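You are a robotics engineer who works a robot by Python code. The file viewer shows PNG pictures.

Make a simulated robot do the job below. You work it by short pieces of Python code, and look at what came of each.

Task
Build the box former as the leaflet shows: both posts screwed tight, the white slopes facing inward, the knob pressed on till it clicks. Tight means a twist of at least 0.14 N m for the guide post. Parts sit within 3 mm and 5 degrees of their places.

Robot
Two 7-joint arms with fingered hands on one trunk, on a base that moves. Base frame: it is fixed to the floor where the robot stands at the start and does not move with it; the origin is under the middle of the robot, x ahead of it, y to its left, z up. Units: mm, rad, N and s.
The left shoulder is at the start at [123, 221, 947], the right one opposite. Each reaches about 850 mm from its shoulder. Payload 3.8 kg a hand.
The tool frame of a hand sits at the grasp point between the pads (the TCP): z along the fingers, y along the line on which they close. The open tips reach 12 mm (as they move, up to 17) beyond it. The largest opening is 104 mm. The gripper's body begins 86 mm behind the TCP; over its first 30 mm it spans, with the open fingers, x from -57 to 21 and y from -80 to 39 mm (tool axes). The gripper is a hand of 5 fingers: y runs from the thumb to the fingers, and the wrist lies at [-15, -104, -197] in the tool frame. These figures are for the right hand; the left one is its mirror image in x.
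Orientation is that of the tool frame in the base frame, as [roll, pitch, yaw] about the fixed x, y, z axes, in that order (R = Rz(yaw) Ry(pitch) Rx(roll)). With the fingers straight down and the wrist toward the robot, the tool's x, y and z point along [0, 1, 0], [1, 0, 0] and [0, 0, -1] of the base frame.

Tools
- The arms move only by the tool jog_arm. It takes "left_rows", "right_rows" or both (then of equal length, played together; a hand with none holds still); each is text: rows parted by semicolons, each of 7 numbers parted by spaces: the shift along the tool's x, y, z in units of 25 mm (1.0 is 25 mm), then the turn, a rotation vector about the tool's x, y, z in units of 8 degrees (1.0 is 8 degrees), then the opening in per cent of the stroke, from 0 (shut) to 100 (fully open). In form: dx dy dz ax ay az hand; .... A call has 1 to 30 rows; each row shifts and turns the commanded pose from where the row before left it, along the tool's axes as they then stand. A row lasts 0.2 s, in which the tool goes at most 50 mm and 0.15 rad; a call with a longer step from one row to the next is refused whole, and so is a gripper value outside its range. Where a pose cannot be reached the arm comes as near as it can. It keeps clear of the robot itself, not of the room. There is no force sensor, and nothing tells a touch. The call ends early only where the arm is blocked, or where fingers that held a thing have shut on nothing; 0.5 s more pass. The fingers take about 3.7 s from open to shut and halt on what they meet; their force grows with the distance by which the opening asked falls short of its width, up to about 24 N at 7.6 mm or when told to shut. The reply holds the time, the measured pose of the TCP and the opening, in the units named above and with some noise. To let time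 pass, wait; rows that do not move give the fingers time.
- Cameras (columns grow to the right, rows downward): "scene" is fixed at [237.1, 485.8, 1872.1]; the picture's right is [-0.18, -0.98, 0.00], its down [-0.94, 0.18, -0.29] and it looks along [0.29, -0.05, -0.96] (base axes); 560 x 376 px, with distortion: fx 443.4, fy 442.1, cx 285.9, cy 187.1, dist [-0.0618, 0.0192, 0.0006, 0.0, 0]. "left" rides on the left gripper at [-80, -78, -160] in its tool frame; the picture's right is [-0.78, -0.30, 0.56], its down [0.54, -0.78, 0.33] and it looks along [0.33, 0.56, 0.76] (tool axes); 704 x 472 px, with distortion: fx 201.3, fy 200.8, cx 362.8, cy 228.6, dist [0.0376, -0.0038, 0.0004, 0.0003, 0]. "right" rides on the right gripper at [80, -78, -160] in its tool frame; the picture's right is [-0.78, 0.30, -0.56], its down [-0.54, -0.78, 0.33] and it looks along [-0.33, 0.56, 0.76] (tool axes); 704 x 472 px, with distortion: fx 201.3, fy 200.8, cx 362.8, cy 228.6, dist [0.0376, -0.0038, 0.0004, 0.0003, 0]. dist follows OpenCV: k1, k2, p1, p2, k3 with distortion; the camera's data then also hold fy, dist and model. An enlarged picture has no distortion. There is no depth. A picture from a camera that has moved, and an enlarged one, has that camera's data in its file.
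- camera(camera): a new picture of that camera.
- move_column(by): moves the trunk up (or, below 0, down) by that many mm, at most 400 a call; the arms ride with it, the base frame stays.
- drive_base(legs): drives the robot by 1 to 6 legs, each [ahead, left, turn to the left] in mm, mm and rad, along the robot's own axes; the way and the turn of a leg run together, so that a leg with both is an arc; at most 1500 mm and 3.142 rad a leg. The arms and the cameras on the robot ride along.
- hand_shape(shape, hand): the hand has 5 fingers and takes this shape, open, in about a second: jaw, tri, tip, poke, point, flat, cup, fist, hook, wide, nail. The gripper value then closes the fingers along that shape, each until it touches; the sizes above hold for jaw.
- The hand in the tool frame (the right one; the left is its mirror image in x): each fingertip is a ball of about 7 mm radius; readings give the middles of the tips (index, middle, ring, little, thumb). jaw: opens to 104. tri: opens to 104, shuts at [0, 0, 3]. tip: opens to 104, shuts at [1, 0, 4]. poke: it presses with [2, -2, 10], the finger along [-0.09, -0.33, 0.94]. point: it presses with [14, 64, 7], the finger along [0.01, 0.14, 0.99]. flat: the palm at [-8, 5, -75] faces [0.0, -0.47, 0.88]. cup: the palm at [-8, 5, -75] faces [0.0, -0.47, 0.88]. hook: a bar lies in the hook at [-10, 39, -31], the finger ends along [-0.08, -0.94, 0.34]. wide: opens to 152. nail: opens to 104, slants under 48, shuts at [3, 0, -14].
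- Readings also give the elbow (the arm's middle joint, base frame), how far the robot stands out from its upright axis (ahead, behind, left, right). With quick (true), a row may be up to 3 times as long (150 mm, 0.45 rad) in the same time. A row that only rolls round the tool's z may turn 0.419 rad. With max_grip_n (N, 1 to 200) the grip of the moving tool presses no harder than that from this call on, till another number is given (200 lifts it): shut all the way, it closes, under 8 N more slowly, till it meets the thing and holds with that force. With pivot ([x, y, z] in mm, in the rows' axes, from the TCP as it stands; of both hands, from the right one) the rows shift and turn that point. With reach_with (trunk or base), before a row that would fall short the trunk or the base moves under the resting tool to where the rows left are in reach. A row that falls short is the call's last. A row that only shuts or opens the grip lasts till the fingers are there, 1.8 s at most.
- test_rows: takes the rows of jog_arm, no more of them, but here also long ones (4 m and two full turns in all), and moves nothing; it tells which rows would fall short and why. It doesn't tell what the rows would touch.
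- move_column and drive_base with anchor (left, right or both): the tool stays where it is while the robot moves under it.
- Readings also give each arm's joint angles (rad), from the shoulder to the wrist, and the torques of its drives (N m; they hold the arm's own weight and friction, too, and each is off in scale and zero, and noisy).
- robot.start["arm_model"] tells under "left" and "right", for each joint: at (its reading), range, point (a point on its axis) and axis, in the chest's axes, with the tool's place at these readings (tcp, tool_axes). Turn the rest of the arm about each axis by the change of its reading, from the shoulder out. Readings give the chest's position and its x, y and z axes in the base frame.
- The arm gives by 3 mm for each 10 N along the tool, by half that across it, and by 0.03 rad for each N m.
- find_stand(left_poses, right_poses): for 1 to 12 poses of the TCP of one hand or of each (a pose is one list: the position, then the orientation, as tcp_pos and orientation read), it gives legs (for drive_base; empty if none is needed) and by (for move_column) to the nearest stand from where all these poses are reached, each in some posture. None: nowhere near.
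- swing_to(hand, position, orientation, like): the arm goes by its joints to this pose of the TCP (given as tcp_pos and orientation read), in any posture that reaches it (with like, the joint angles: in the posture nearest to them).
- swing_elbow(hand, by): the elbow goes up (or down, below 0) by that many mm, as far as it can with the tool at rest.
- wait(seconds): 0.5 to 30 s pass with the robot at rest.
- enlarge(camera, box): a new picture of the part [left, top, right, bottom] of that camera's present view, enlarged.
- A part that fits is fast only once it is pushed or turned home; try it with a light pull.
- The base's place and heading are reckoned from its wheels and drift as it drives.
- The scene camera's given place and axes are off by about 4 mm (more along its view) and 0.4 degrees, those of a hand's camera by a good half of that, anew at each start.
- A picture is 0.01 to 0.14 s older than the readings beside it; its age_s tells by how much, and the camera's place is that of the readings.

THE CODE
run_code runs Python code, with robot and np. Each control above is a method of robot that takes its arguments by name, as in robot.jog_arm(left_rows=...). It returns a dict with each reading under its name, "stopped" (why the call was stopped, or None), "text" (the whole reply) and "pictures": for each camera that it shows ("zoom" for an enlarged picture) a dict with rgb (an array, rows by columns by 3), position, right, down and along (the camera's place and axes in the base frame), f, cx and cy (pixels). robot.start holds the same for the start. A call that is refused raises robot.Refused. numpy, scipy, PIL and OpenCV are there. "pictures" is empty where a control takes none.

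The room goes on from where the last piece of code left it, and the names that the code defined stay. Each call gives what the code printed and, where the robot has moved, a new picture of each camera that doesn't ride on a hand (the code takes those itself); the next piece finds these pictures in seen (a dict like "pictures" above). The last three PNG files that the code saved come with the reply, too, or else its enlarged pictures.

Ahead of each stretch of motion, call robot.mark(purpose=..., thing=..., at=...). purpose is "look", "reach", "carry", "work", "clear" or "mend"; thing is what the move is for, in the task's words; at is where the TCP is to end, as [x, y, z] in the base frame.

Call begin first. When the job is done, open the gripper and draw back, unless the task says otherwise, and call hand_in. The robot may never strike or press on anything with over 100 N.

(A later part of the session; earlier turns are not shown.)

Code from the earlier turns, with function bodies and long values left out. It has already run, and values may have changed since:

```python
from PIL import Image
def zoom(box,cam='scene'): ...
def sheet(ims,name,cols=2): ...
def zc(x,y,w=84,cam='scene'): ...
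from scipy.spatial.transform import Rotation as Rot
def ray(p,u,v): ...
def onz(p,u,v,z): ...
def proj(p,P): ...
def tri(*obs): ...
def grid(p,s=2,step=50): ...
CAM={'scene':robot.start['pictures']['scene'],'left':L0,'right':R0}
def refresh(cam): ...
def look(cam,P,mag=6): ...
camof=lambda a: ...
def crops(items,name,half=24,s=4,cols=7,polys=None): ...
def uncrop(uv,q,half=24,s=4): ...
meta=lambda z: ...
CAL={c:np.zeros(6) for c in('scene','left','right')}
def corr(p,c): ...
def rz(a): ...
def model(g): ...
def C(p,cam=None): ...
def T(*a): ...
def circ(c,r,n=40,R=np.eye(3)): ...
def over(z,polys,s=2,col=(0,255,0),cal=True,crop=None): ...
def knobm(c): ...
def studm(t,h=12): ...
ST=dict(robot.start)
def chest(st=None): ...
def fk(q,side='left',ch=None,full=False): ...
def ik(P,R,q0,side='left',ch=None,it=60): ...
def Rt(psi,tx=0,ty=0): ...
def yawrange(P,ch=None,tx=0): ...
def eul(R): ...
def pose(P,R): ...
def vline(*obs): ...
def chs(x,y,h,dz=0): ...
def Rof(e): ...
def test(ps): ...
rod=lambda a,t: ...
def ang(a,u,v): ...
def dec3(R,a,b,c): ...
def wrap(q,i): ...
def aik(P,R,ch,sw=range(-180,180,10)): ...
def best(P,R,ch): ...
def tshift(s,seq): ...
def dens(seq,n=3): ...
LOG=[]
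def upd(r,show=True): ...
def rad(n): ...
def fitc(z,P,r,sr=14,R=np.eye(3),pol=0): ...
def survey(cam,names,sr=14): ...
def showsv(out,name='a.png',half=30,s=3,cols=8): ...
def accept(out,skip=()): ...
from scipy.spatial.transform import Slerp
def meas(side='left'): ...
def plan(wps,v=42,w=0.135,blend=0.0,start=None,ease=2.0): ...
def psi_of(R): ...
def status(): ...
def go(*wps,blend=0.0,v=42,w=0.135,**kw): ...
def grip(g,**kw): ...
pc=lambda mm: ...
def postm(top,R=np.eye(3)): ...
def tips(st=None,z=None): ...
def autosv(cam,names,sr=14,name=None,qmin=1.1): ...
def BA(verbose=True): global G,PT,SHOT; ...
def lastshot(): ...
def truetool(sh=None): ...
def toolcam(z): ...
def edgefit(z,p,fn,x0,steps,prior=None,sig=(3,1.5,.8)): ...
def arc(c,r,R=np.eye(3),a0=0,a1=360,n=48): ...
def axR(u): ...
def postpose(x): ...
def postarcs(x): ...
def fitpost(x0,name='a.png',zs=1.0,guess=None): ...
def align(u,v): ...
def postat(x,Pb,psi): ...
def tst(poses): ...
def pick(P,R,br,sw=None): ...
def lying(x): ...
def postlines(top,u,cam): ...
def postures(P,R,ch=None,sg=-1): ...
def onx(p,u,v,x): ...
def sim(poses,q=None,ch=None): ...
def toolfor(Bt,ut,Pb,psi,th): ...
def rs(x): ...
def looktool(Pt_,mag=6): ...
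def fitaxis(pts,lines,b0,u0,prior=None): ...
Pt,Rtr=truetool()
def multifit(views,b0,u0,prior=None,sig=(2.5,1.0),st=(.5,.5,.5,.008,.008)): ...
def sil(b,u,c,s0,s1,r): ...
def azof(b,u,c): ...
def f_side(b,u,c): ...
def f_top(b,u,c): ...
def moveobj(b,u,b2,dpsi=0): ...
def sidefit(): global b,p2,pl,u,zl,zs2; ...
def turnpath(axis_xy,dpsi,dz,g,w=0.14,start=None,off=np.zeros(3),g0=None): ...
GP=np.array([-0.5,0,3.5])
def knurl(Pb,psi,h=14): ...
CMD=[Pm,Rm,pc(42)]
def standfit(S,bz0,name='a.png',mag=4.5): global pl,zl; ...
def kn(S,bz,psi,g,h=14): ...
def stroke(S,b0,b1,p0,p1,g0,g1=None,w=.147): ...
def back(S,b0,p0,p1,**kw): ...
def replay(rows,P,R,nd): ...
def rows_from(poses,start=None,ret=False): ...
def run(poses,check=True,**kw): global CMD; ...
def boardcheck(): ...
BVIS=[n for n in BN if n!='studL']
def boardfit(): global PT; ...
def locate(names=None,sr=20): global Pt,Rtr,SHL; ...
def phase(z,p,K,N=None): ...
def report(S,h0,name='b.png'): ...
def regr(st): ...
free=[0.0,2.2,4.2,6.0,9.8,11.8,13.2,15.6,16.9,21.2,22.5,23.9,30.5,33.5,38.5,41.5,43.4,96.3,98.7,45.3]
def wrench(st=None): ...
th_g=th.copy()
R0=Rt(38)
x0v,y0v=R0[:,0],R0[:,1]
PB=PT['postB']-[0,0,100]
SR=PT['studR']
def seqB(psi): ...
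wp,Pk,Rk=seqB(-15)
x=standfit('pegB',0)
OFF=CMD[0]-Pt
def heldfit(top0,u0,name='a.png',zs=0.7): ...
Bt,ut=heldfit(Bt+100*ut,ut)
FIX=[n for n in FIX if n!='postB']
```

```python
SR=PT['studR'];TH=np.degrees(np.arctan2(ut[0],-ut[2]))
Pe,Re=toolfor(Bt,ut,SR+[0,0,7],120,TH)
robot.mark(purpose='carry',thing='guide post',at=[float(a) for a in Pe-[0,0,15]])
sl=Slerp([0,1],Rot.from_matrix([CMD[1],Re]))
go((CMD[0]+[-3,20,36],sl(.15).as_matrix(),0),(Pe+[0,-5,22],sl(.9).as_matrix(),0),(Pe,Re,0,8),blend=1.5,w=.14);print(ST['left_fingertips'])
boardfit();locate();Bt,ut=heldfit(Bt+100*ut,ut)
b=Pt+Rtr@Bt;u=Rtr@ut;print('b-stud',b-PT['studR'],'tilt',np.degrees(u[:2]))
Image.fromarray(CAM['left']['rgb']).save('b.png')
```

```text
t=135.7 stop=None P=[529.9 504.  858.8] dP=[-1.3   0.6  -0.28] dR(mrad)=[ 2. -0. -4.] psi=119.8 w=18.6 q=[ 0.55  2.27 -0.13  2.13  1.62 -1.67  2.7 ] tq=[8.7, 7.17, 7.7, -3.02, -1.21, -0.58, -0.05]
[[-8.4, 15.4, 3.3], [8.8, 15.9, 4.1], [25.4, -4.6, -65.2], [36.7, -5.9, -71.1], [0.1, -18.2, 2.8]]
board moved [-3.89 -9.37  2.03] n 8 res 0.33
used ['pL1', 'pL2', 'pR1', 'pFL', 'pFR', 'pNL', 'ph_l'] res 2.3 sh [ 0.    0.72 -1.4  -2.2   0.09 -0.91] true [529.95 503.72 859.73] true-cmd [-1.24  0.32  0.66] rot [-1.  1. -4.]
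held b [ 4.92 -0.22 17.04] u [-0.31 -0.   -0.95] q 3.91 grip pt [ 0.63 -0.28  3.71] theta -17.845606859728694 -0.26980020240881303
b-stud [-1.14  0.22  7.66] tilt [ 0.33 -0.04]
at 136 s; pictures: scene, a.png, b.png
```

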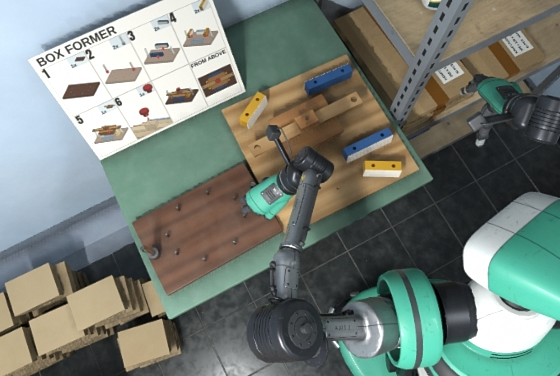

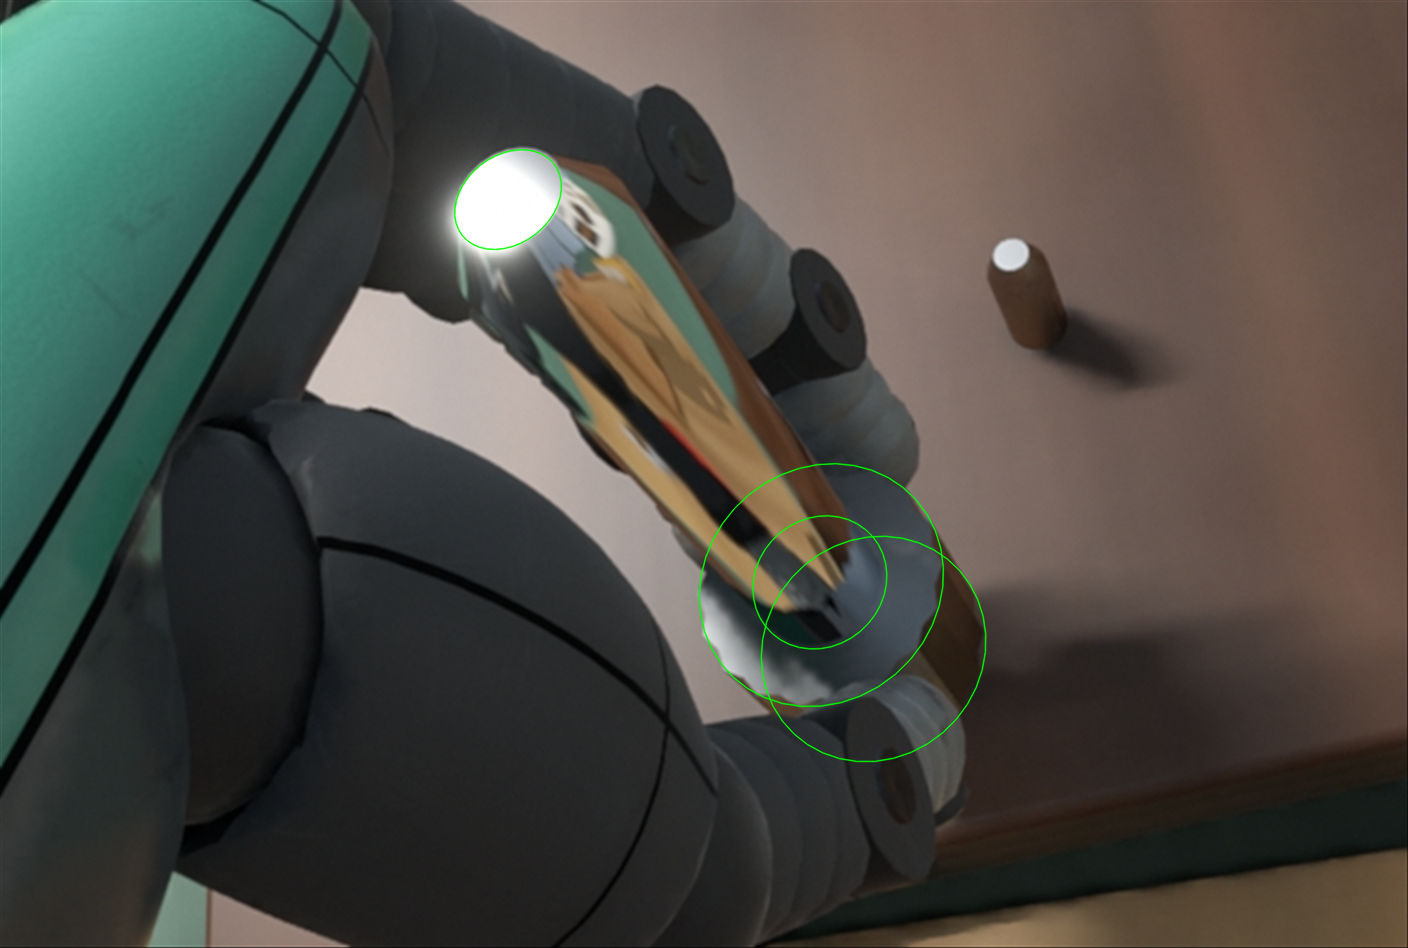

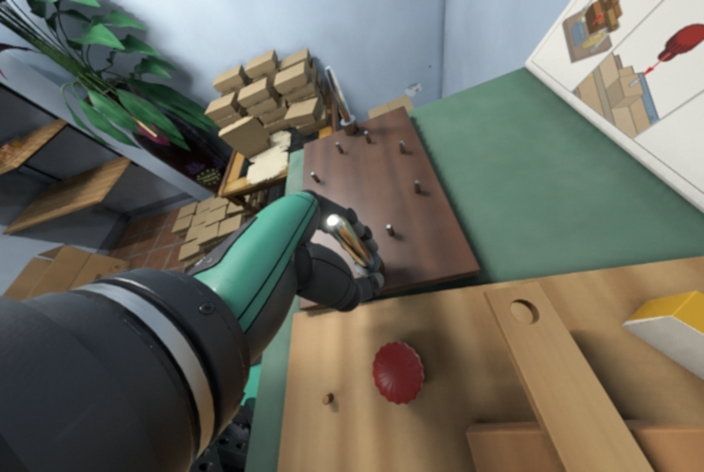

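```python
P1,R=moveobj(b,u,PT['studR']+[0.1,0,1.5])
go((P1,R,0,3),(P1-[0,0,7],R,0,2));print(ST['left_fingertips'],wrench())
def held():
    global Bt,ut,b,u
    boardfit();locate();Bt,ut=heldfit(Bt+100*ut,ut);b=Pt+Rtr@Bt;u=Rtr@ut;print('b-stud',b-PT['studR'],'tilt',np.degrees(u[:2]))
held()
```

```text
t=137.8 stop=None P=[531.7 503.1 845. ] dP=[-0.74 -0.39 -0.78] dR(mrad)=[-1. -3. -3.] psi=119.8 w=18.5 q=[ 0.53  2.25 -0.14  2.15  1.59 -1.64  2.73] tq=[8.19, 7.49, 7.92, -3.01, -1.08, -0.68, -0.05]
[[-8.2, 14.6, 4.5], [8.8, 15.9, 4.1], [25.4, -4.6, -65.2], [36.7, -5.9, -71.1], [0.1, -18.2, 2.8]] [-0.59 -0.23  1.75  0.01 -0.   -0.02]
board moved [-3.85 -9.39  2.02] n 7 res 0.24
used ['pL1', 'pL2', 'pR1', 'pFL', 'pFR', 'pNL', 'ph_l'] res 0.5 sh [ 0.15  0.31  0.   -0.03  0.34  0.51] true [531.09 503.11 846.27] true-cmd [-1.35 -0.38  0.49] rot [-3. -2. -5.]
held b [ 4.98 -0.23 17.05] u [-0.31 -0.   -0.95] q 4.17 grip pt [ 0.68 -0.29  3.73] theta -17.910168337154147 -0.22681675113650762
b-stud [ 0.08 -0.46 -5.83] tilt [-0.11  0.18]
at 138 s; pictures: scene, a.png
```

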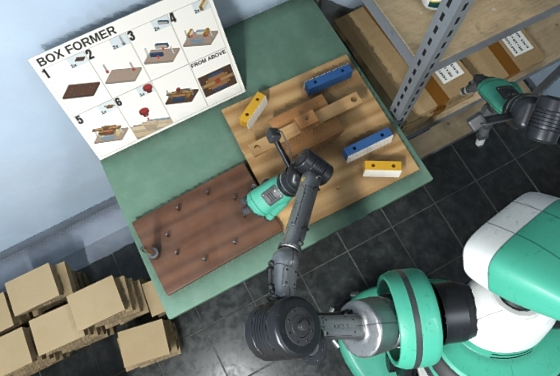

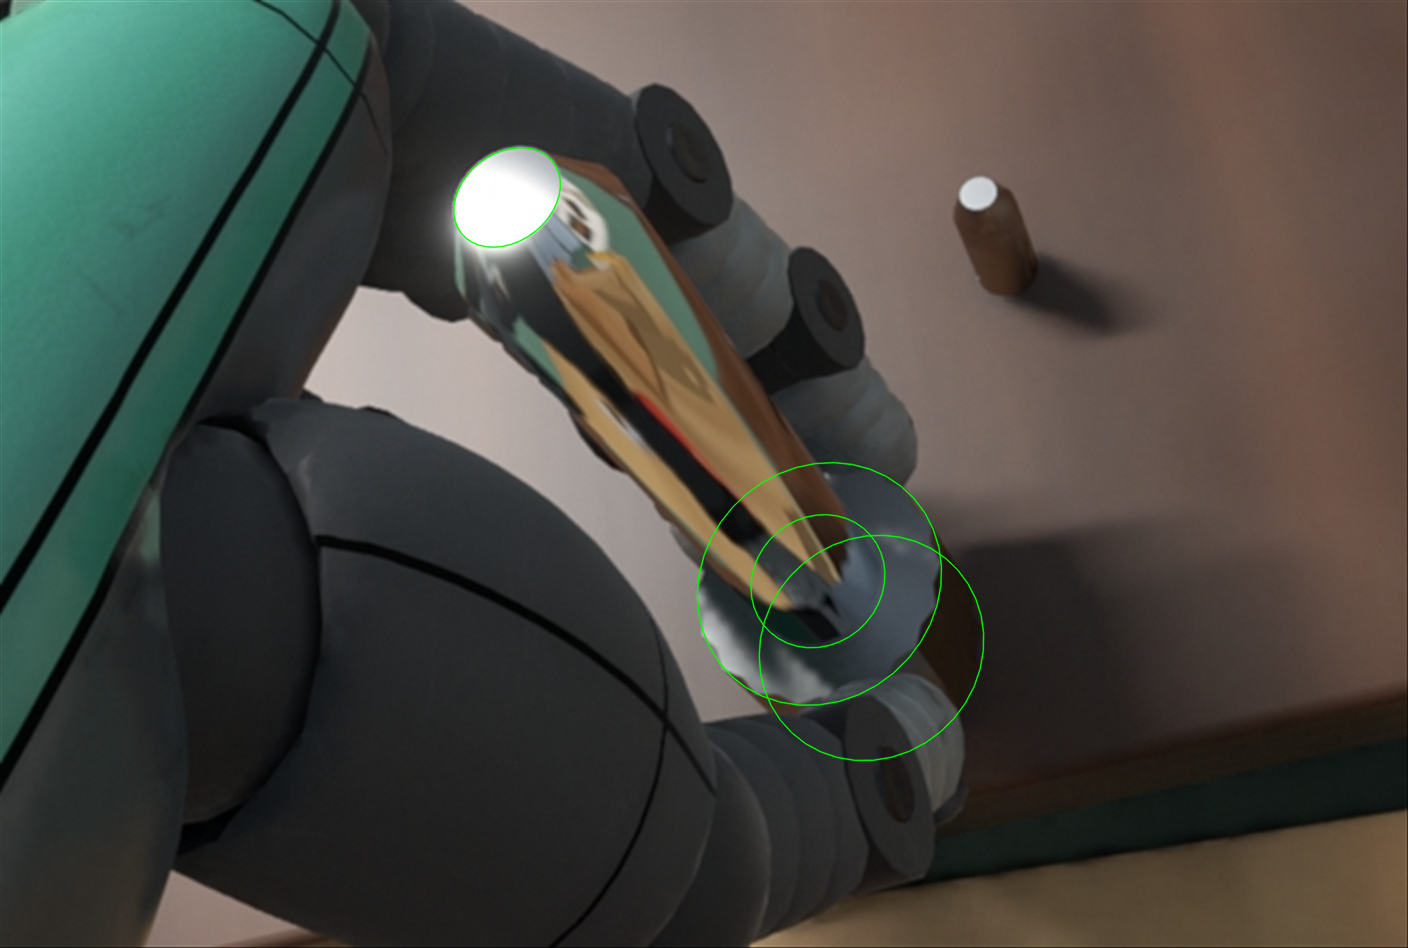

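```python
robot.mark(purpose='work',thing='guide post',at=[float(a) for a in CMD[0]-[0,0,6]])
BVIS=[n for n in BVIS if n!='studR'];FIX=[n for n in FIX if n!='studR']
w1=(CMD[0]+[0,0.3,-4],CMD[1],0,2)
go(w1,*turnpath(PT['studR'],-200,-0.3,0,start=w1,off=np.array([1.2,0,0])),w=.147);print(wrench())
report('studR',-9)
```

```text
t=143.9 stop=None P=[532.6 502.9 842.3] dP=[-0.78 -0.09  0.8 ] dR(mrad)=[1. 6. 1.] psi=-79.9 w=17.3 q=[ 1.69  1.45 -0.98  1.27  2.18 -2.01 -1.16] tq=[10.48, 2.82, 8.82, 1.2, 1.09, -0.09, 0.0]
[-1.18  1.92  3.52 -0.   -0.08  0.05]
board moved [-3.88 -9.37  2.02] n 7 res 0.32
used ['pR1', 'pR2', 'pFR', 'pNR', 'b1a', 'b1b', 'b2a', 'b2b', 'y1a', 'y1b', 'ph_r'] res 4.0 sh [ 0.39 -1.12 -0.89 -4.91 -6.03  1.93] true [531.61 503.39 843.17] true-cmd [-1.77  0.4   1.67] rot [ 1. -3.  2.]
post offset [ 0.04  0.05 -9.06] 4.16
>> psi -79.9 phase 15.3 amp 0.119 rel hand 15.2 [[-8.5, 13.1, 3.5], [8.5, 15.4, 4.7], [0.1, -18.2, 2.8]]
at 144 s; pictures: scene, b.png
```

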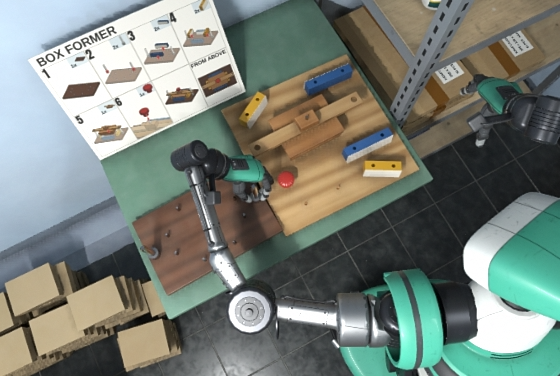

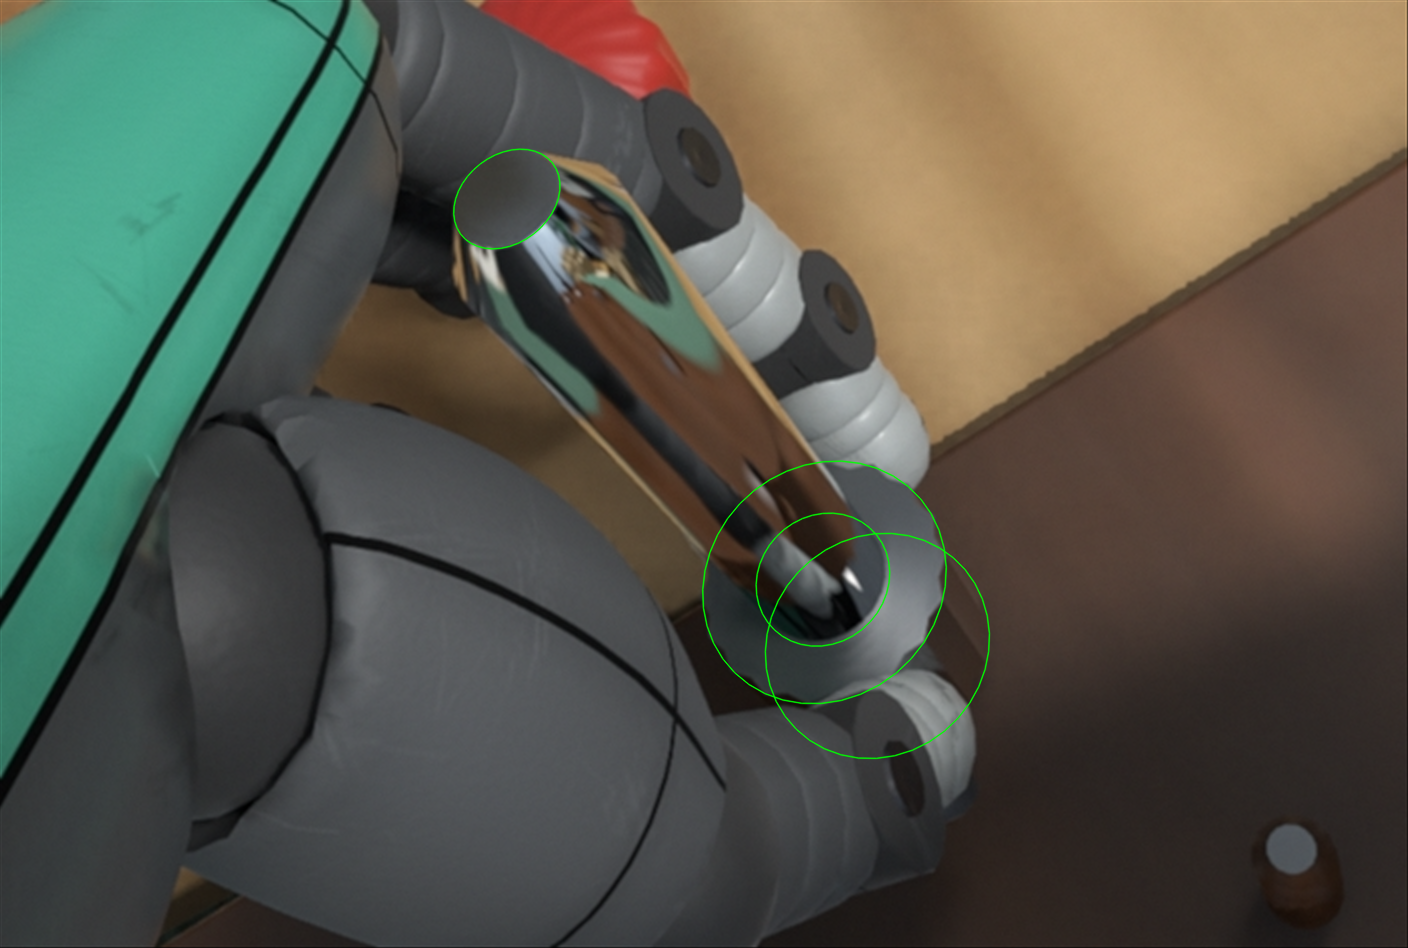

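```python
GP=np.array([0.3,0,3.5]);AXO=np.array([1.3,-0.2,0]);TH2=-19
h=-9.06
for lo_,hi_ in((-80,122),):
    seq=[kn('studR',h,a,30) for a in list(np.linspace(lo_,hi_,15))+list(np.linspace(hi_,lo_,15))];print(tst(seq))
def back(S,b0,p0,p1,**kw):
    ps=[(CMD[0],CMD[1],pc(37))]+stroke(S,b0,b0,p0,p1,pc(37));ps+=[(ps[-1][0],ps[-1][1],0)]
    run(ps,**kw)
for i in range(3):
    back('studR',h-.2,-80,122)
    run(stroke('studR',h-.2,h-.8,122,-80,0));print(wrench())
    hh,ph,rel=report('studR',h-.7);dh=hh-h;h=hh
    if dh>-.4:break
```

```text
ok
t=152.4 stop=None P=[531.2 502.5 843.1] dP=[-0.92 -0.22  0.65] dR(mrad)=[ 3. -3. -5.] psi=121.7 w=19.0 q=[ 0.52  2.16 -0.1   2.15  1.53 -1.74  2.79] tq=[8.38, 7.37, 7.99, -2.84, -1.24, -0.7, -0.01]
t=158.7 stop=None P=[534.1 504.  841.3] dP=[ 0.22  0.41 -0.68] dR(mrad)=[-1. -3.  2.] psi=-79.9 w=19.0 q=[ 1.82  1.45 -1.13  1.26  2.2  -2.   -1.17] tq=[10.28, 1.98, 9.7, 1.22, 1.43, -0.52, 0.05]
[-3.01  2.36  5.65 -0.03 -0.11  0.03]
board moved [-3.87 -9.36  2.03] n 7 res 0.34
used ['pR1', 'pR2', 'pFR', 'pNR', 'b1a', 'b1b', 'b2a', 'b2b', 'y1a', 'y1b', 'ph_r'] res 1.1 sh [ 0.13 -0.55 -0.44 -0.98  1.7   0.47] true [532.24 503.87 842.39] true-cmd [-1.64  0.27  0.41] rot [-1. -3.  1.]
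post offset [ 0.03 -0.02 -9.82] 4.09
>> psi -80.0 phase 16.9 amp 0.122 rel hand 16.9 [[-9.2, 16.0, 2.9], [8.7, 15.6, 3.0], [0.1, -18.0, 3.4]]
t=167.0 stop=None P=[530.9 500.9 843.4] dP=[-1.08 -1.99  1.9 ] dR(mrad)=[ 5. -1. -5.] psi=121.7 w=15.2 q=[ 0.54  2.03 -0.06  2.15  1.45 -1.85  2.78] tq=[7.62, 8.01, 8.34, -2.16, -0.89, -0.7, -0.07]
t=172.7 stop=None P=[533.5 502.6 841.9] dP=[-0.49 -0.82  0.87] dR(mrad)=[-1. -2. -5.] psi=-80.3 w=14.4 q=[ 1.72  1.45 -1.02  1.26  2.19 -2.01 -1.17] tq=[11.22, 1.83, 9.49, 1.64, 1.72, -0.59, 0.06]
[-2.85  0.02  6.23 -0.01 -0.07 -0.06]
board moved [-3.88 -9.38  2.02] n 7 res 0.33
used ['pR1', 'pR2', 'pFR', 'pNR', 'b1a', 'b1b', 'b2a', 'b2b', 'y1a', 'y1b', 'ph_r'] res 1.5 sh [ 0.1   0.12 -0.88 -0.37 -1.3  -0.6 ] true [532.43 503.44 842.27] true-cmd [-1.55  0.02  1.24] rot [-1. -4. -3.]
post offset [  0.01   0.01 -10.42] 4.09
>> psi -80.1 phase 17.8 amp 0.122 rel hand 17.9 [[-9.0, 15.7, 3.9], [9.5, 15.0, 3.6], [0.6, -17.3, 4.4]]
t=181.0 stop=None P=[531.2 502.1 842.3] dP=[-0.99 -0.87  1.1 ] dR(mrad)=[ 3.  2. -2.] psi=121.9 w=17.4 q=[ 0.52  2.13 -0.09  2.15  1.51 -1.76  2.79] tq=[7.75, 7.31, 8.51, -1.85, -0.43, -0.37, -0.09]
t=186.6 stop=None P=[532.8 502.5 840.3] dP=[-0.87 -1.14 -0.42] dR(mrad)=[-6. -5. -2.] psi=-80.1 w=16.8 q=[ 1.71  1.45 -1.01  1.26  2.19 -2.01 -1.17] tq=[11.31, 3.37, 9.98, 0.95, 1.33, -1.06, 0.09]
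[-4.01  3.23  7.74 -0.   -0.06 -0.04]
board moved [-3.9  -9.41  2.01] n 7 res 0.36
used ['pR1', 'pR2', 'pFR', 'pNR', 'b1a', 'b1b', 'b2a', 'b2b', 'y1a', 'y1b', 'ph_r'] res 7.5 sh [ -0.43  -0.51  -0.23  -7.06  -2.06 -11.28] true [532.19 502.67 841.28] true-cmd [-1.48 -0.97  0.55] rot [-3. -3.  7.]
post offset [  0.04   0.03 -11.2 ] 4.05
>> psi -79.6 phase 16.7 amp 0.122 rel hand 16.3 [[-9.4, 13.6, 4.2], [9.5, 15.0, 3.6], [-0.1, -17.8, 2.7]]
at 187 s; pictures: scene, b.png
```

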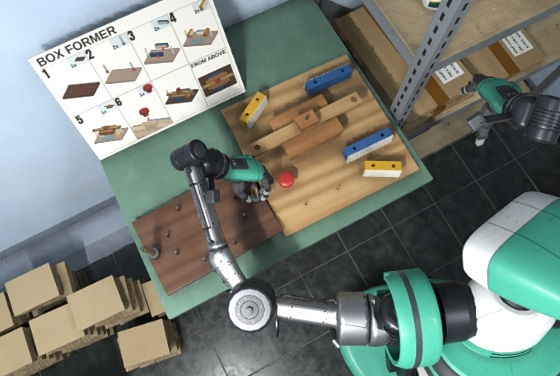

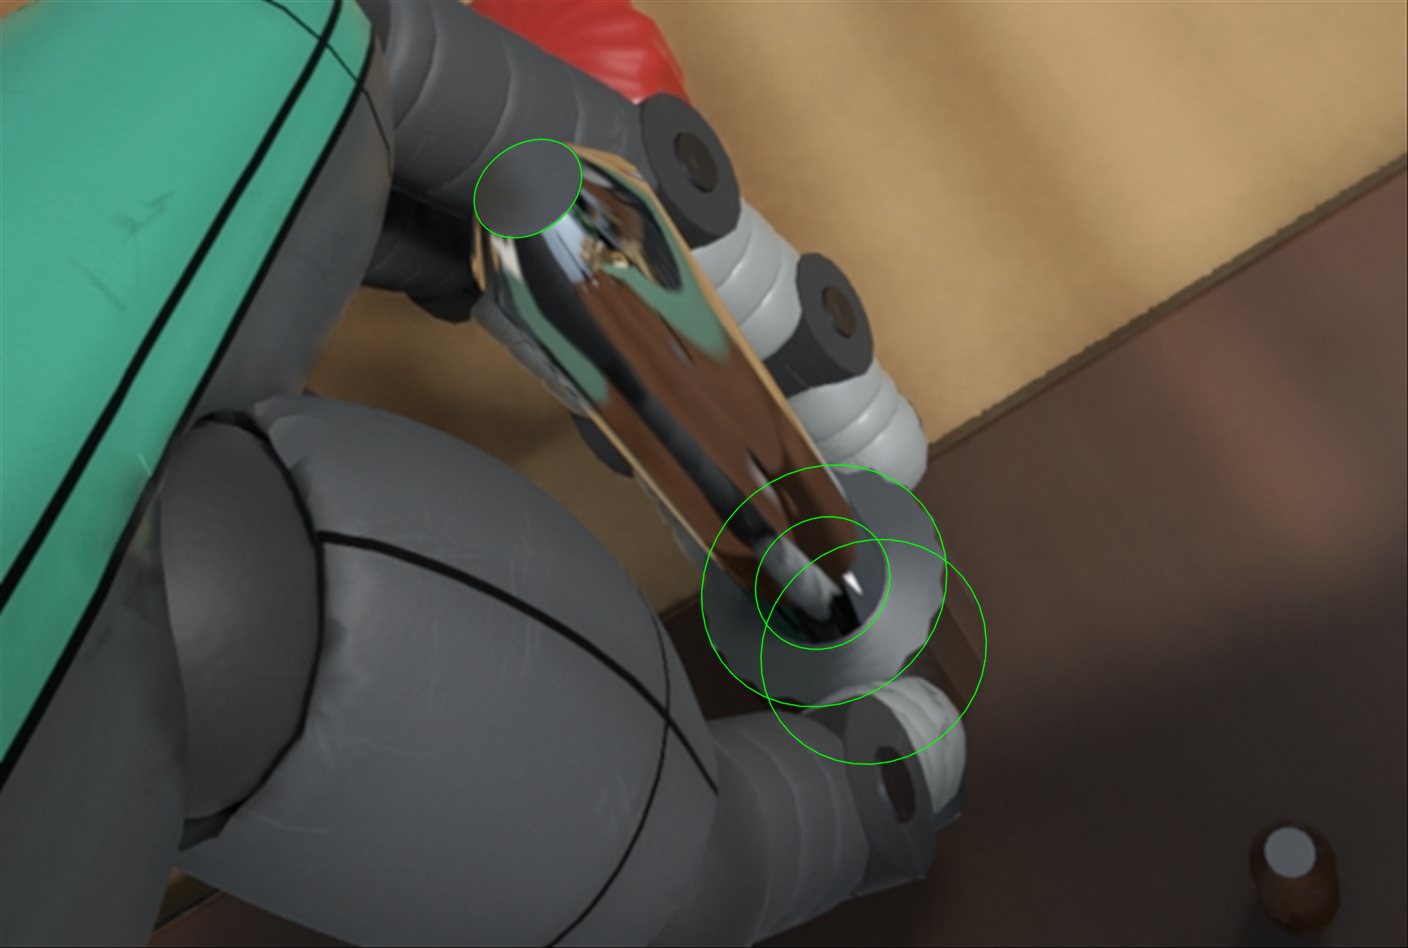

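```python
h=-11.17
back('studR',h,-80,122)
run(stroke('studR',h,h-.8,122,-60,0));print(wrench())
hh,ph,rel=report('studR',h-.65);h=-11.8
back('studR',h,-60,100);_,_,rel0=report('studR',h,None);ba0=G['ba'];print(wrench())
p=100
for p1 in (62,44,26,8,-10):
    run(stroke('studR',h-.3,h-.3,p,p1,0));p=p1;print(wrench())
    hh,ph,rel=report('studR',-12);print('axis in tool',Rtr.T@(PT['studR']+[0,0,2]-Pt))
    if abs((rel-rel0+10)%20-10)>3 or abs(G['ba']-ba0)>.5:break
```

```text
t=195.1 stop=None P=[529.2 501.8 841.1] dP=[-2.69 -1.03  0.38] dR(mrad)=[ 5.  2. -3.] psi=121.8 w=17.9 q=[ 0.52  2.16 -0.1   2.15  1.53 -1.74  2.79] tq=[8.18, 7.37, 8.17, -2.38, -0.78, -0.43, -0.05]
t=200.4 stop=None P=[533.8 503.9 840.6] dP=[0.04 0.3  0.82] dR(mrad)=[-4. -3. -2.] psi=-60.1 w=17.8 q=[ 1.69  1.61 -1.06  1.38  2.28 -1.76 -0.94] tq=[9.09, 2.68, 10.48, 0.94, 1.82, -0.86, 0.1]
[-5.1   0.29  6.7   0.01 -0.05 -0.07]
board moved [-4.05 -9.6   1.94] n 5 res 0.34
used ['pR1', 'pR2', 'pFR', 'pNR', 'b1a', 'b1b', 'b2a', 'b2b', 'y1a', 'y1b', 'y2a', 'y2b', 'ph_r'] res 2.5 sh [ 1.48  0.11 -0.17 -0.15 -0.98  0.46] true [532.84 503.21 840.4 ] true-cmd [-0.91 -0.39  0.63] rot [-5. -4. -2.]
post offset [  0.04  -0.02 -11.84] 4.14
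>> psi -60.1 phase 18.0 amp 0.138 rel hand 18.1 [[-8.0, 13.6, 3.9], [9.5, 13.7, 3.2], [0.2, -19.8, 2.8]]
t=208.0 stop=None P=[530.1 500.9 840.7] dP=[-1.5  -1.75  0.76] dR(mrad)=[ 4. -1.  0.] psi=100.0 w=18.0 q=[ 0.88  2.14 -0.4   2.3   1.35 -1.56  2.45] tq=[5.4, 7.29, 8.17, -2.77, -1.28, -0.67, -0.05]
board moved [-4.06 -9.63  1.9 ] n 8 res 0.15
used ['pL1', 'pL2', 'pR1', 'pR2', 'pFL', 'pFR', 'pNL', 'y2a', 'ph_l'] res 2.6 sh [-1.59  0.32  0.2  -2.54 -0.21  0.95] true [530.1  502.13 840.49] true-cmd [-1.5  -0.53  0.55] rot [-0.  1.  0.]
post offset [  0.28  -0.13 -11.32] 4.03
>> psi 100.0 phase 18.5 amp 0.126 rel hand 18.5 [[-8.5, 16.8, 4.5], [9.1, 15.5, 4.2], [0.1, -16.9, 2.3]]
[-1.2   0.93  0.9  -0.   -0.    0.01]
t=209.7 stop=None P=[531.2 502.7 840.3] dP=[-0.49 -0.48  0.83] dR(mrad)=[-0.  4. -4.] psi=61.8 w=17.9 q=[ 1.25  2.33 -0.81  2.36  1.36 -0.98  1.71] tq=[2.86, 5.62, 9.1, -2.66, -0.86, 0.8, -0.04]
[-2.73 -2.25  5.03 -0.05 -0.03 -0.06]
board moved [-4.07 -9.64  1.92] n 6 res 0.36
used ['pL1', 'pL2', 'pFL', 'pFR', 'y2a', 'y2b', 'ph_l'] res 4.7 sh [-0.71 -0.46  0.03 -1.92 -2.32 -7.  ] true [529.73 503.03 840.25] true-cmd [-1.96 -0.14  0.79] rot [1. 4. 4.]
post offset [  0.02  -0.09 -11.58] 4.19
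>> psi 62.2 phase 1.6 amp 0.138 rel hand 19.4 [[-8.5, 16.8, 4.5], [9.1, 15.5, 4.2], [0.1, -16.9, 2.3]]
axis in tool [0.1  0.79 4.09]
t=211.0 stop=None P=[531.1 502.9 840.2] dP=[-0.84 -0.71  0.73] dR(mrad)=[ 1.  2. -1.] psi=43.9 w=17.6 q=[ 1.35  2.35 -0.94  2.29  1.55 -0.79  1.21] tq=[2.22, 4.1, 10.16, -1.85, -0.01, 1.11, -0.04]
[-4.87 -3.94  6.93 -0.04 -0.02 -0.09]
board moved [-4.05 -9.65  1.91] n 6 res 0.14
used ['pL1', 'pR1', 'pFL', 'b2a', 'y2a', 'y2b', 'ph_l'] res 1.4 sh [ 0.59  0.42 -0.01 -0.93  0.19 -1.77] true [529.61 503.33 840.03] true-cmd [-2.33 -0.28  0.56] rot [2. 1. 1.]
post offset [  0.01   0.   -11.76] 4.77
>> psi 44.1 phase 3.6 amp 0.13 rel hand 19.5 [[-8.5, 16.8, 4.5], [9.1, 15.5, 4.2], [0.2, -15.7, 2.6]]
axis in tool [0.03 1.   3.89]
t=212.1 stop=None P=[529.9 504.5 839.5] dP=[-2.04  0.89  0.03] dR(mrad)=[ 2. -2. -6.] psi=25.7 w=17.5 q=[ 1.49  2.28 -1.05  2.17  1.83 -0.78  0.62] tq=[2.46, 3.34, 11.18, -1.24, 0.58, 1.36, 0.04]
[-4.5  -3.33  8.18 -0.02 -0.04 -0.07]
board moved [-4.07 -9.63  1.91] n 5 res 0.37
used ['pNR', 'b2a', 'b2b', 'y2a', 'y2b', 'ph_l'] res 4.5 sh [ 0.06  0.7  -0.24 -0.22 -2.09 -6.7 ] true [529.75 503.47 840.38] true-cmd [-2.19 -0.14  0.92] rot [ 2. -4.  1.]
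post offset [  0.02  -0.05 -11.75] 5.05
>> psi 26.1 phase 4.2 amp 0.116 rel hand 18.1 [[-9.2, 16.0, 3.6], [9.1, 15.5, 4.2], [0.2, -15.7, 2.6]]
axis in tool [0.46 1.11 4.12]
t=213.2 stop=None P=[530.7 503.7 840.2] dP=[-1.7  -0.11  0.73] dR(mrad)=[ 4. -6.  1.] psi=8.0 w=17.6 q=[ 1.62  2.17 -1.13  2.02  2.06 -0.91  0.14] tq=[3.06, 2.58, 11.34, -0.72, 1.07, 1.12, 0.01]
[-3.97 -1.68  7.55 -0.   -0.06 -0.09]
board moved [-4.04 -9.65  1.91] n 5 res 0.11
used ['pR2', 'pNR', 'b1a', 'b2a', 'b2b', 'y2a', 'y2b', 'ph_l', 'ph_r'] res 3.4 sh [ 0.84 -0.76 -0.72 -0.79 -3.35 -5.14] true [530.16 504.09 840.13] true-cmd [-2.24  0.28  0.67] rot [ 6. -7.  5.]
post offset [ -0.01   0.07 -11.96] 5.0
>> psi 8.3 phase 15.1 amp 0.122 rel hand 6.8 [[-9.2, 16.0, 3.6], [9.1, 15.8, 2.4], [-1.9, -17.1, 2.7]]
axis in tool [0.19 0.85 3.94]
at 213 s; pictures: scene, b.png
```

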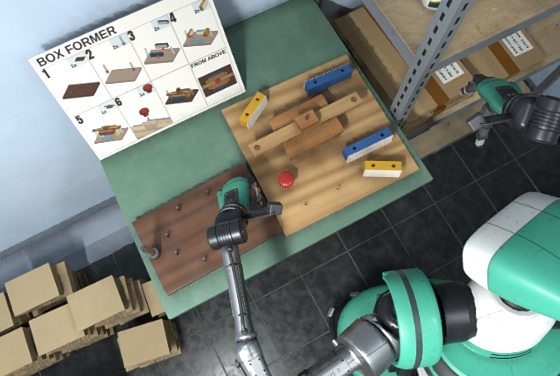

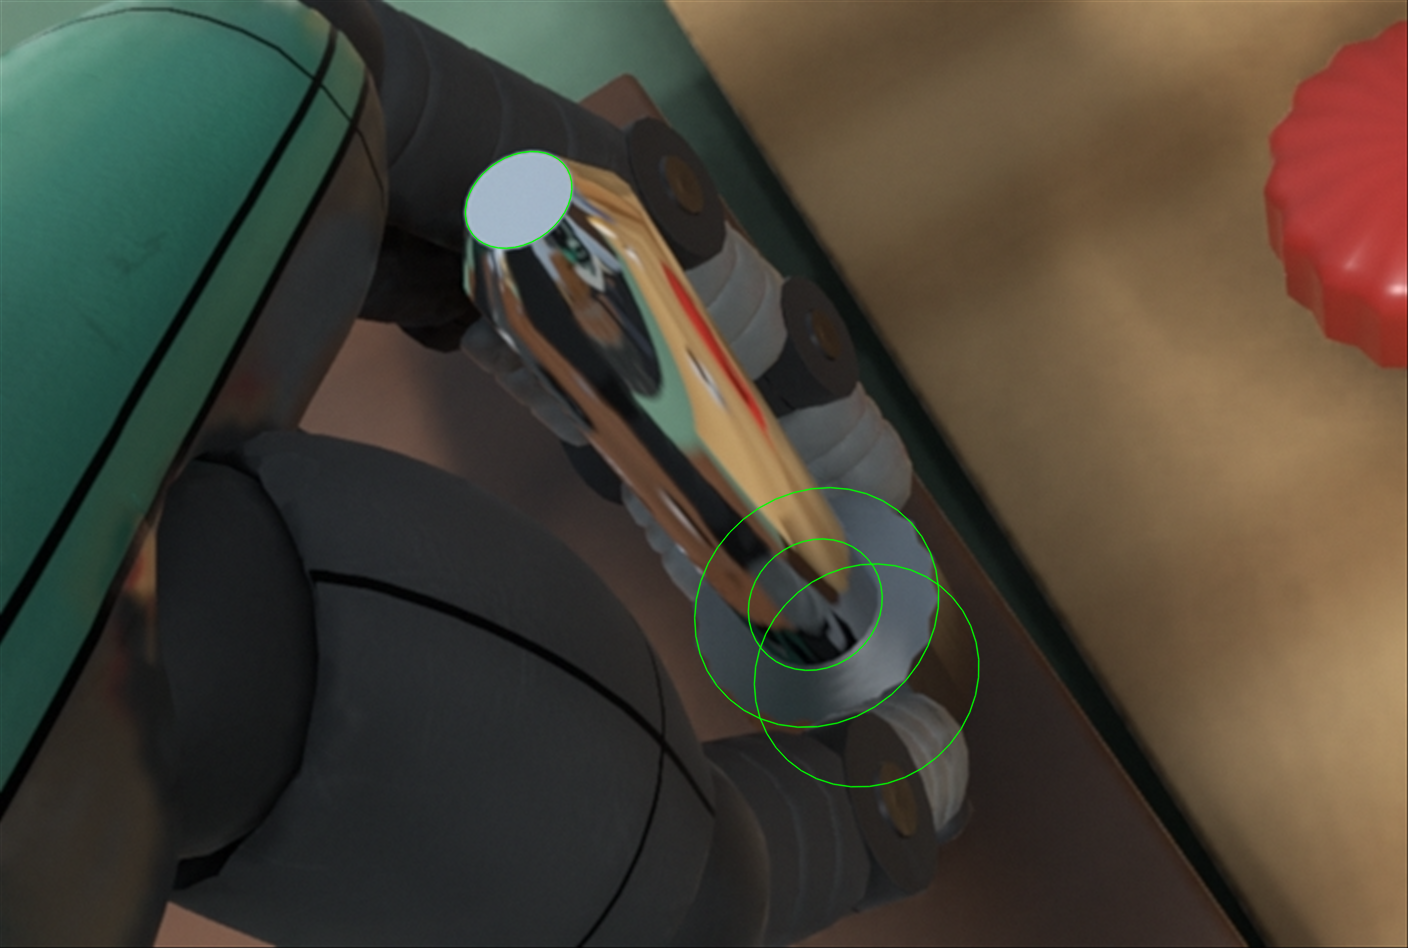

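```python
h=-12.0;AXO=np.array([1.8,0.0,0])
run([kn('studR',h,8,0)]+stroke('studR',h,h,8,-7,0),max_grip_n=18);print(wrench());report('studR',h);print('axis in tool',Rtr.T@(PT['studR']+[0,0,2]-Pt))
```

```text
t=214.5 stop=None P=[530.8 504.1 839.4] dP=[-2.07  0.06 -0.54] dR(mrad)=[-1. -4.  2.] psi=-6.9 w=16.5 q=[ 1.68  2.06 -1.16  1.88  2.19 -1.07 -0.18] tq=[3.78, 2.14, 11.74, 0.03, 1.41, 0.75, -0.01]
[-3.83 -1.25  7.19  0.03 -0.07 -0.1 ]
board moved [-4.07 -9.63  1.94] n 6 res 0.29
used ['pR2', 'pNR', 'b1a', 'b1b', 'b2a', 'b2b', 'y1a', 'y1b', 'y2a', 'y2b', 'ph_l', 'ph_r'] res 1.4 sh [ 0.13  0.82  0.    1.63  0.27 -0.15] true [530.9  503.72 839.97] true-cmd [-1.97 -0.32  0.03] rot [-1. -4.  1.]
post offset [  0.02  -0.05 -11.9 ] 4.69
>> psi -6.9 phase 7.8 amp 0.081 rel hand 14.7 [[-9.0, 15.6, 4.0], [8.6, 15.2, 2.8], [-3.1, -15.8, 2.7]]
axis in tool [0.72 0.38 3.58]
at 215 s; pictures: scene, b.png
```

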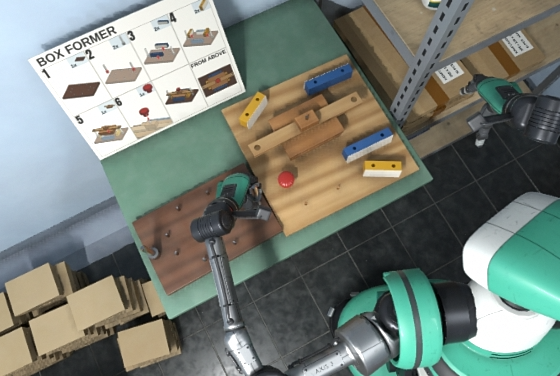

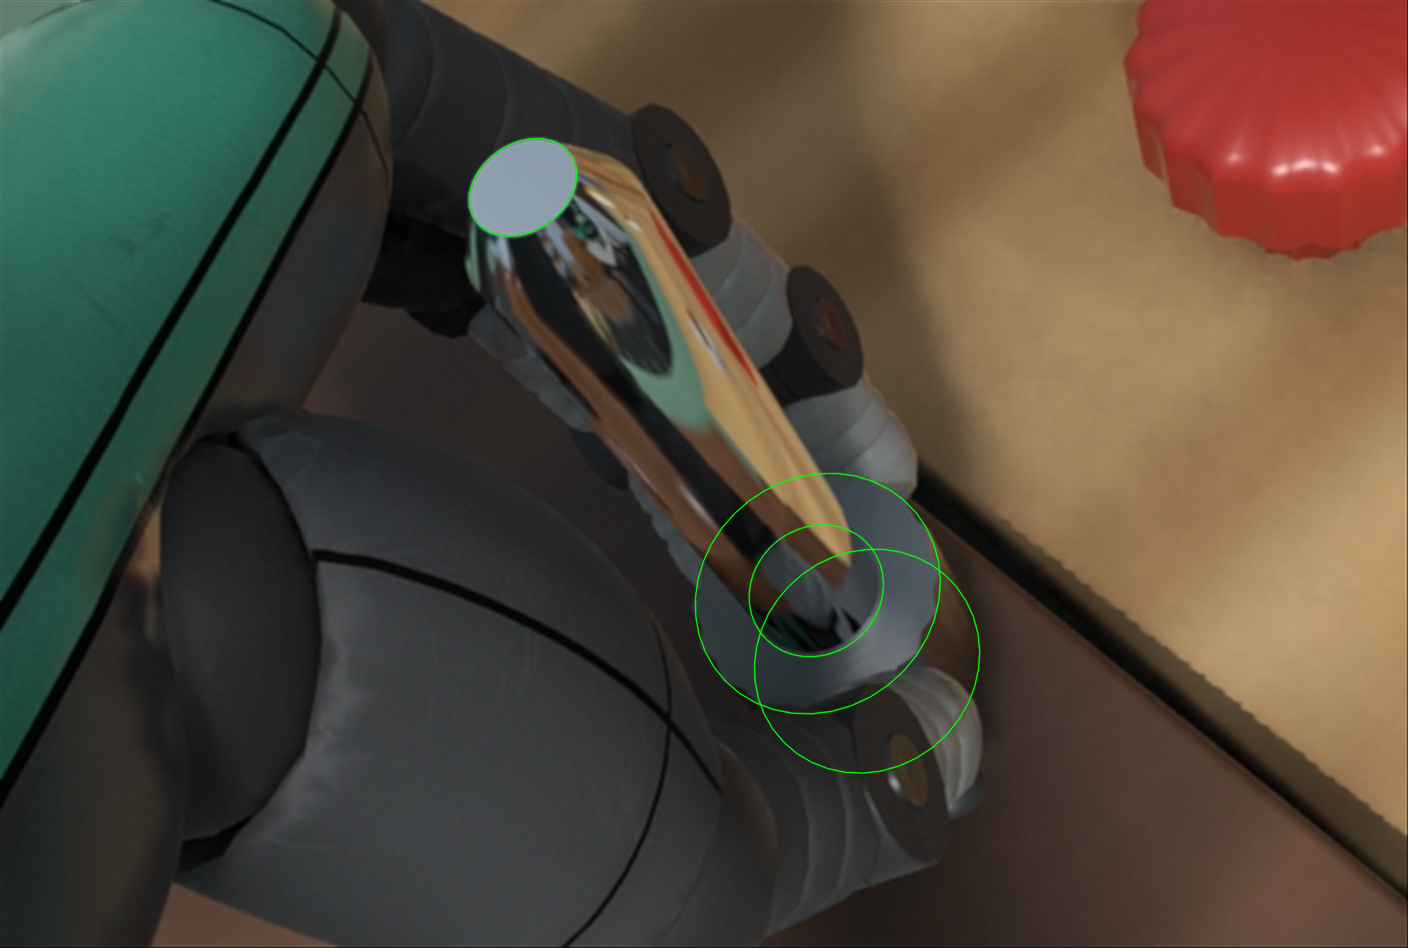

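```python
run(stroke('studR',h,h,-7,-20,0),max_grip_n=23);print(wrench());report('studR',h);print('axis in tool',Rtr.T@(PT['studR']+[0,0,2]-Pt))
```

```text
t=215.6 stop=None P=[531.1 503.8 839.5] dP=[-2.27 -0.18 -0.44] dR(mrad)=[ 1. -5.  5.] psi=-19.7 w=15.2 q=[ 1.7   1.97 -1.16  1.76  2.26 -1.23 -0.41] tq=[5.04, 2.56, 11.54, -0.77, 1.02, 0.55, -0.1]
[-3.27  1.85  6.48  0.03 -0.06 -0.09]
board moved [-4.04 -9.67  1.91] n 5 res 0.14
used ['pR2', 'pNR', 'b1a', 'b1b', 'b2a', 'b2b', 'y1a', 'y1b', 'y2a', 'y2b', 'ph_l', 'ph_r'] res 9.6 sh [  0.17  -0.29   0.62  -5.47  -5.72 -14.35] true [531.17 503.32 839.99] true-cmd [-2.2  -0.66  0.05] rot [ 1. -4. 16.]
post offset [  0.02   0.07 -12.05] 4.25
>> psi -19.1 phase 0.1 amp 0.073 rel hand 19.2 [[-8.9, 13.8, 2.5], [9.8, 14.3, 2.8], [-3.1, -15.8, 2.7]]
axis in tool [1.01 0.08 3.51]
at 216 s; pictures: scene, b.png
```

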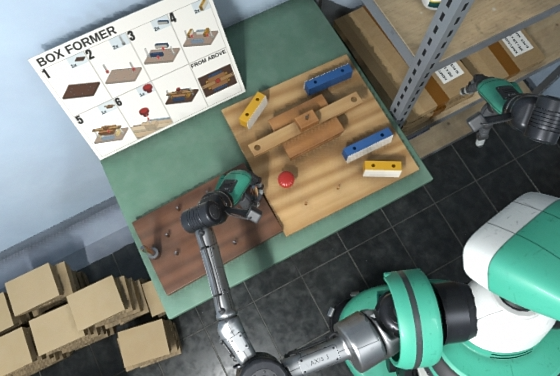

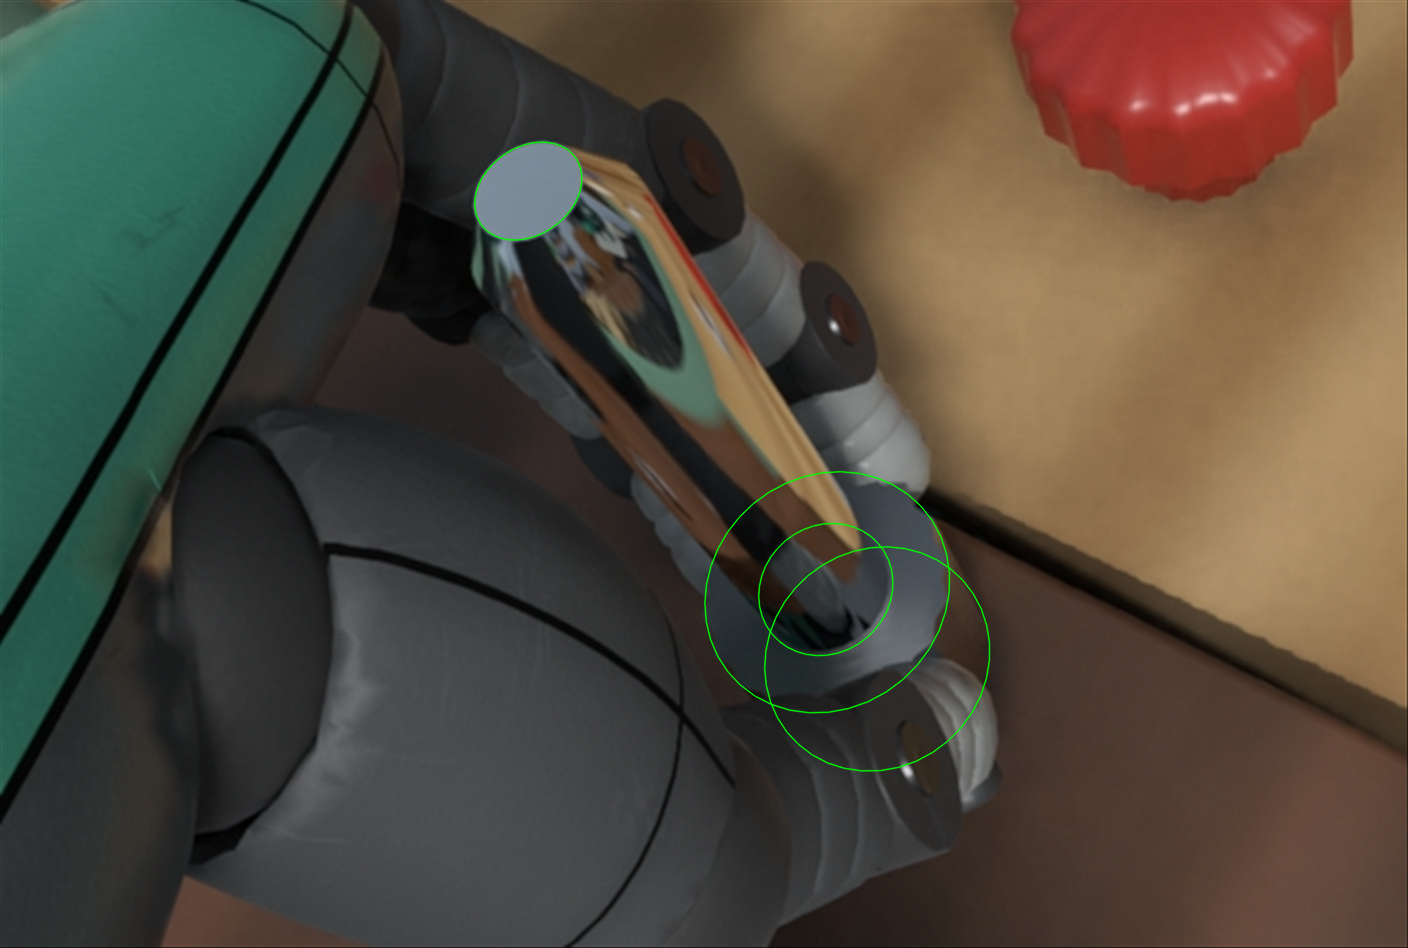

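```python
HOLD=[dict(ST)]
for i in range(2): upd(robot.wait(seconds=0.5),False);status();HOLD.append(dict(ST))
report('studR',h,'a.png')
LL=[robot.start]+[l for l in LOG if 'left_joint angles' in l]
free2=free+[122.4,126.4,127.8,129.4,131.3,135.7,137.8]
for st in LL:
    if st['time']>121:
        Y,J=regr(st);r_=np.array(st['left_joint torques'])-np.c_[Y,np.eye(7)]@th_g[:35];print(st['time'],'F' if st['time'] in free2 else ' ',round(psi_of(Rof(st['left_orientation']))),r_)
```

```text
t=216.1 stop=None P=[531.  503.8 839.6] dP=[-2.37 -0.18 -0.34] dR(mrad)=[ 1. -7.  5.] psi=-19.7 w=15.2 q=[ 1.7   1.97 -1.16  1.76  2.26 -1.22 -0.41] tq=[4.4, 3.32, 11.84, -0.49, 0.88, 0.84, -0.1]
t=216.6 stop=None P=[530.9 503.7 839.6] dP=[-2.47 -0.28 -0.34] dR(mrad)=[ 1. -7.  7.] psi=-19.6 w=15.1 q=[ 1.7   1.97 -1.16  1.76  2.26 -1.22 -0.41] tq=[4.51, 3.15, 11.88, -0.81, 0.74, 0.73, -0.15]
board moved [-4.06 -9.64  1.93] n 5 res 0.35
used ['pR2', 'pNR', 'b1a', 'b1b', 'b2a', 'b2b', 'y1a', 'y1b', 'y2a', 'y2b', 'ph_l', 'ph_r'] res 1.3 sh [-0.26  0.79  0.32  0.07 -0.98 -2.01] true [530.91 503.26 840.18] true-cmd [-2.46 -0.72  0.24] rot [ 2. -6.  5.]
post offset [  0.01  -0.01 -11.99] 4.33
>> psi -19.7 phase 19.4 amp 0.08 rel hand 19.1 [[-9.0, 14.1, 3.0], [10.0, 15.7, 3.1], [-3.1, -15.8, 2.7]]
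122.4 F 38 [ 0.46  1.56 -0.51  0.03 -0.14 -0.12 -0.04]
126.4 F -15 [ 1.67  1.71 -0.76  0.32 -0.14  0.07  0.03]
127.8 F -15 [ 1.81  2.07 -0.07  0.34 -0.17  0.05  0.05]
129.4 F -15 [ 2.35  2.08 -0.01  0.13 -0.05  0.07  0.04]
131.3 F -15 [3.38 2.36 0.19 0.3  0.12 0.26 0.02]
135.7 F 120 [ 1.19  0.09  0.27  0.   -0.28 -0.12  0.01]
137.8 F 120 [ 0.52  0.25  0.44 -0.1  -0.16 -0.21  0.01]
143.9   -80 [ 2.63  3.47 -0.72  0.59  0.28 -0.09  0.06]
152.4   122 [ 0.47 -0.22  0.02 -0.27 -0.35 -0.2   0.05]
158.7   -80 [ 2.68  4.6   0.13  0.7   0.61 -0.5   0.11]
167.0   122 [-0.32 -0.03 -0.24 -0.04 -0.04 -0.2  -0.01]
172.7   -80 [ 3.3   2.96 -0.04  1.03  0.9  -0.58  0.12]
181.0   122 [-0.18 -0.4   0.4   0.61  0.44  0.14 -0.03]
186.6   -80 [ 3.44  4.34  0.44  0.35  0.51 -1.05  0.15]
195.1   122 [ 0.27 -0.25  0.19  0.16  0.1   0.08  0.01]
200.4   -60 [ 3.21  3.03  0.4   0.81  0.88 -1.03  0.16]
208.0   100 [ 0.73  0.03 -0.29 -0.27 -0.16 -0.41  0.01]
209.7   62 [3.2  0.88 0.23 0.17 0.24 0.44 0.02]
211.0   44 [3.76 0.3  0.86 0.76 0.73 0.4  0.02]
212.1   26 [4.35 0.97 1.3  0.81 0.78 0.44 0.1 ]
213.2   8 [4.39 1.84 1.   0.72 0.78 0.24 0.07]
214.5   -7 [3.99 2.26 1.19 1.06 0.8  0.01 0.05]
215.6   -20 [ 4.    2.96  0.95 -0.01  0.23 -0.05 -0.04]
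216.1   -20 [ 3.35  3.72  1.25  0.27  0.09  0.24 -0.04]
216.6   -20 [ 3.46  3.55  1.29 -0.04 -0.05  0.13 -0.09]
at 217 s; pictures: scene, a.png
```

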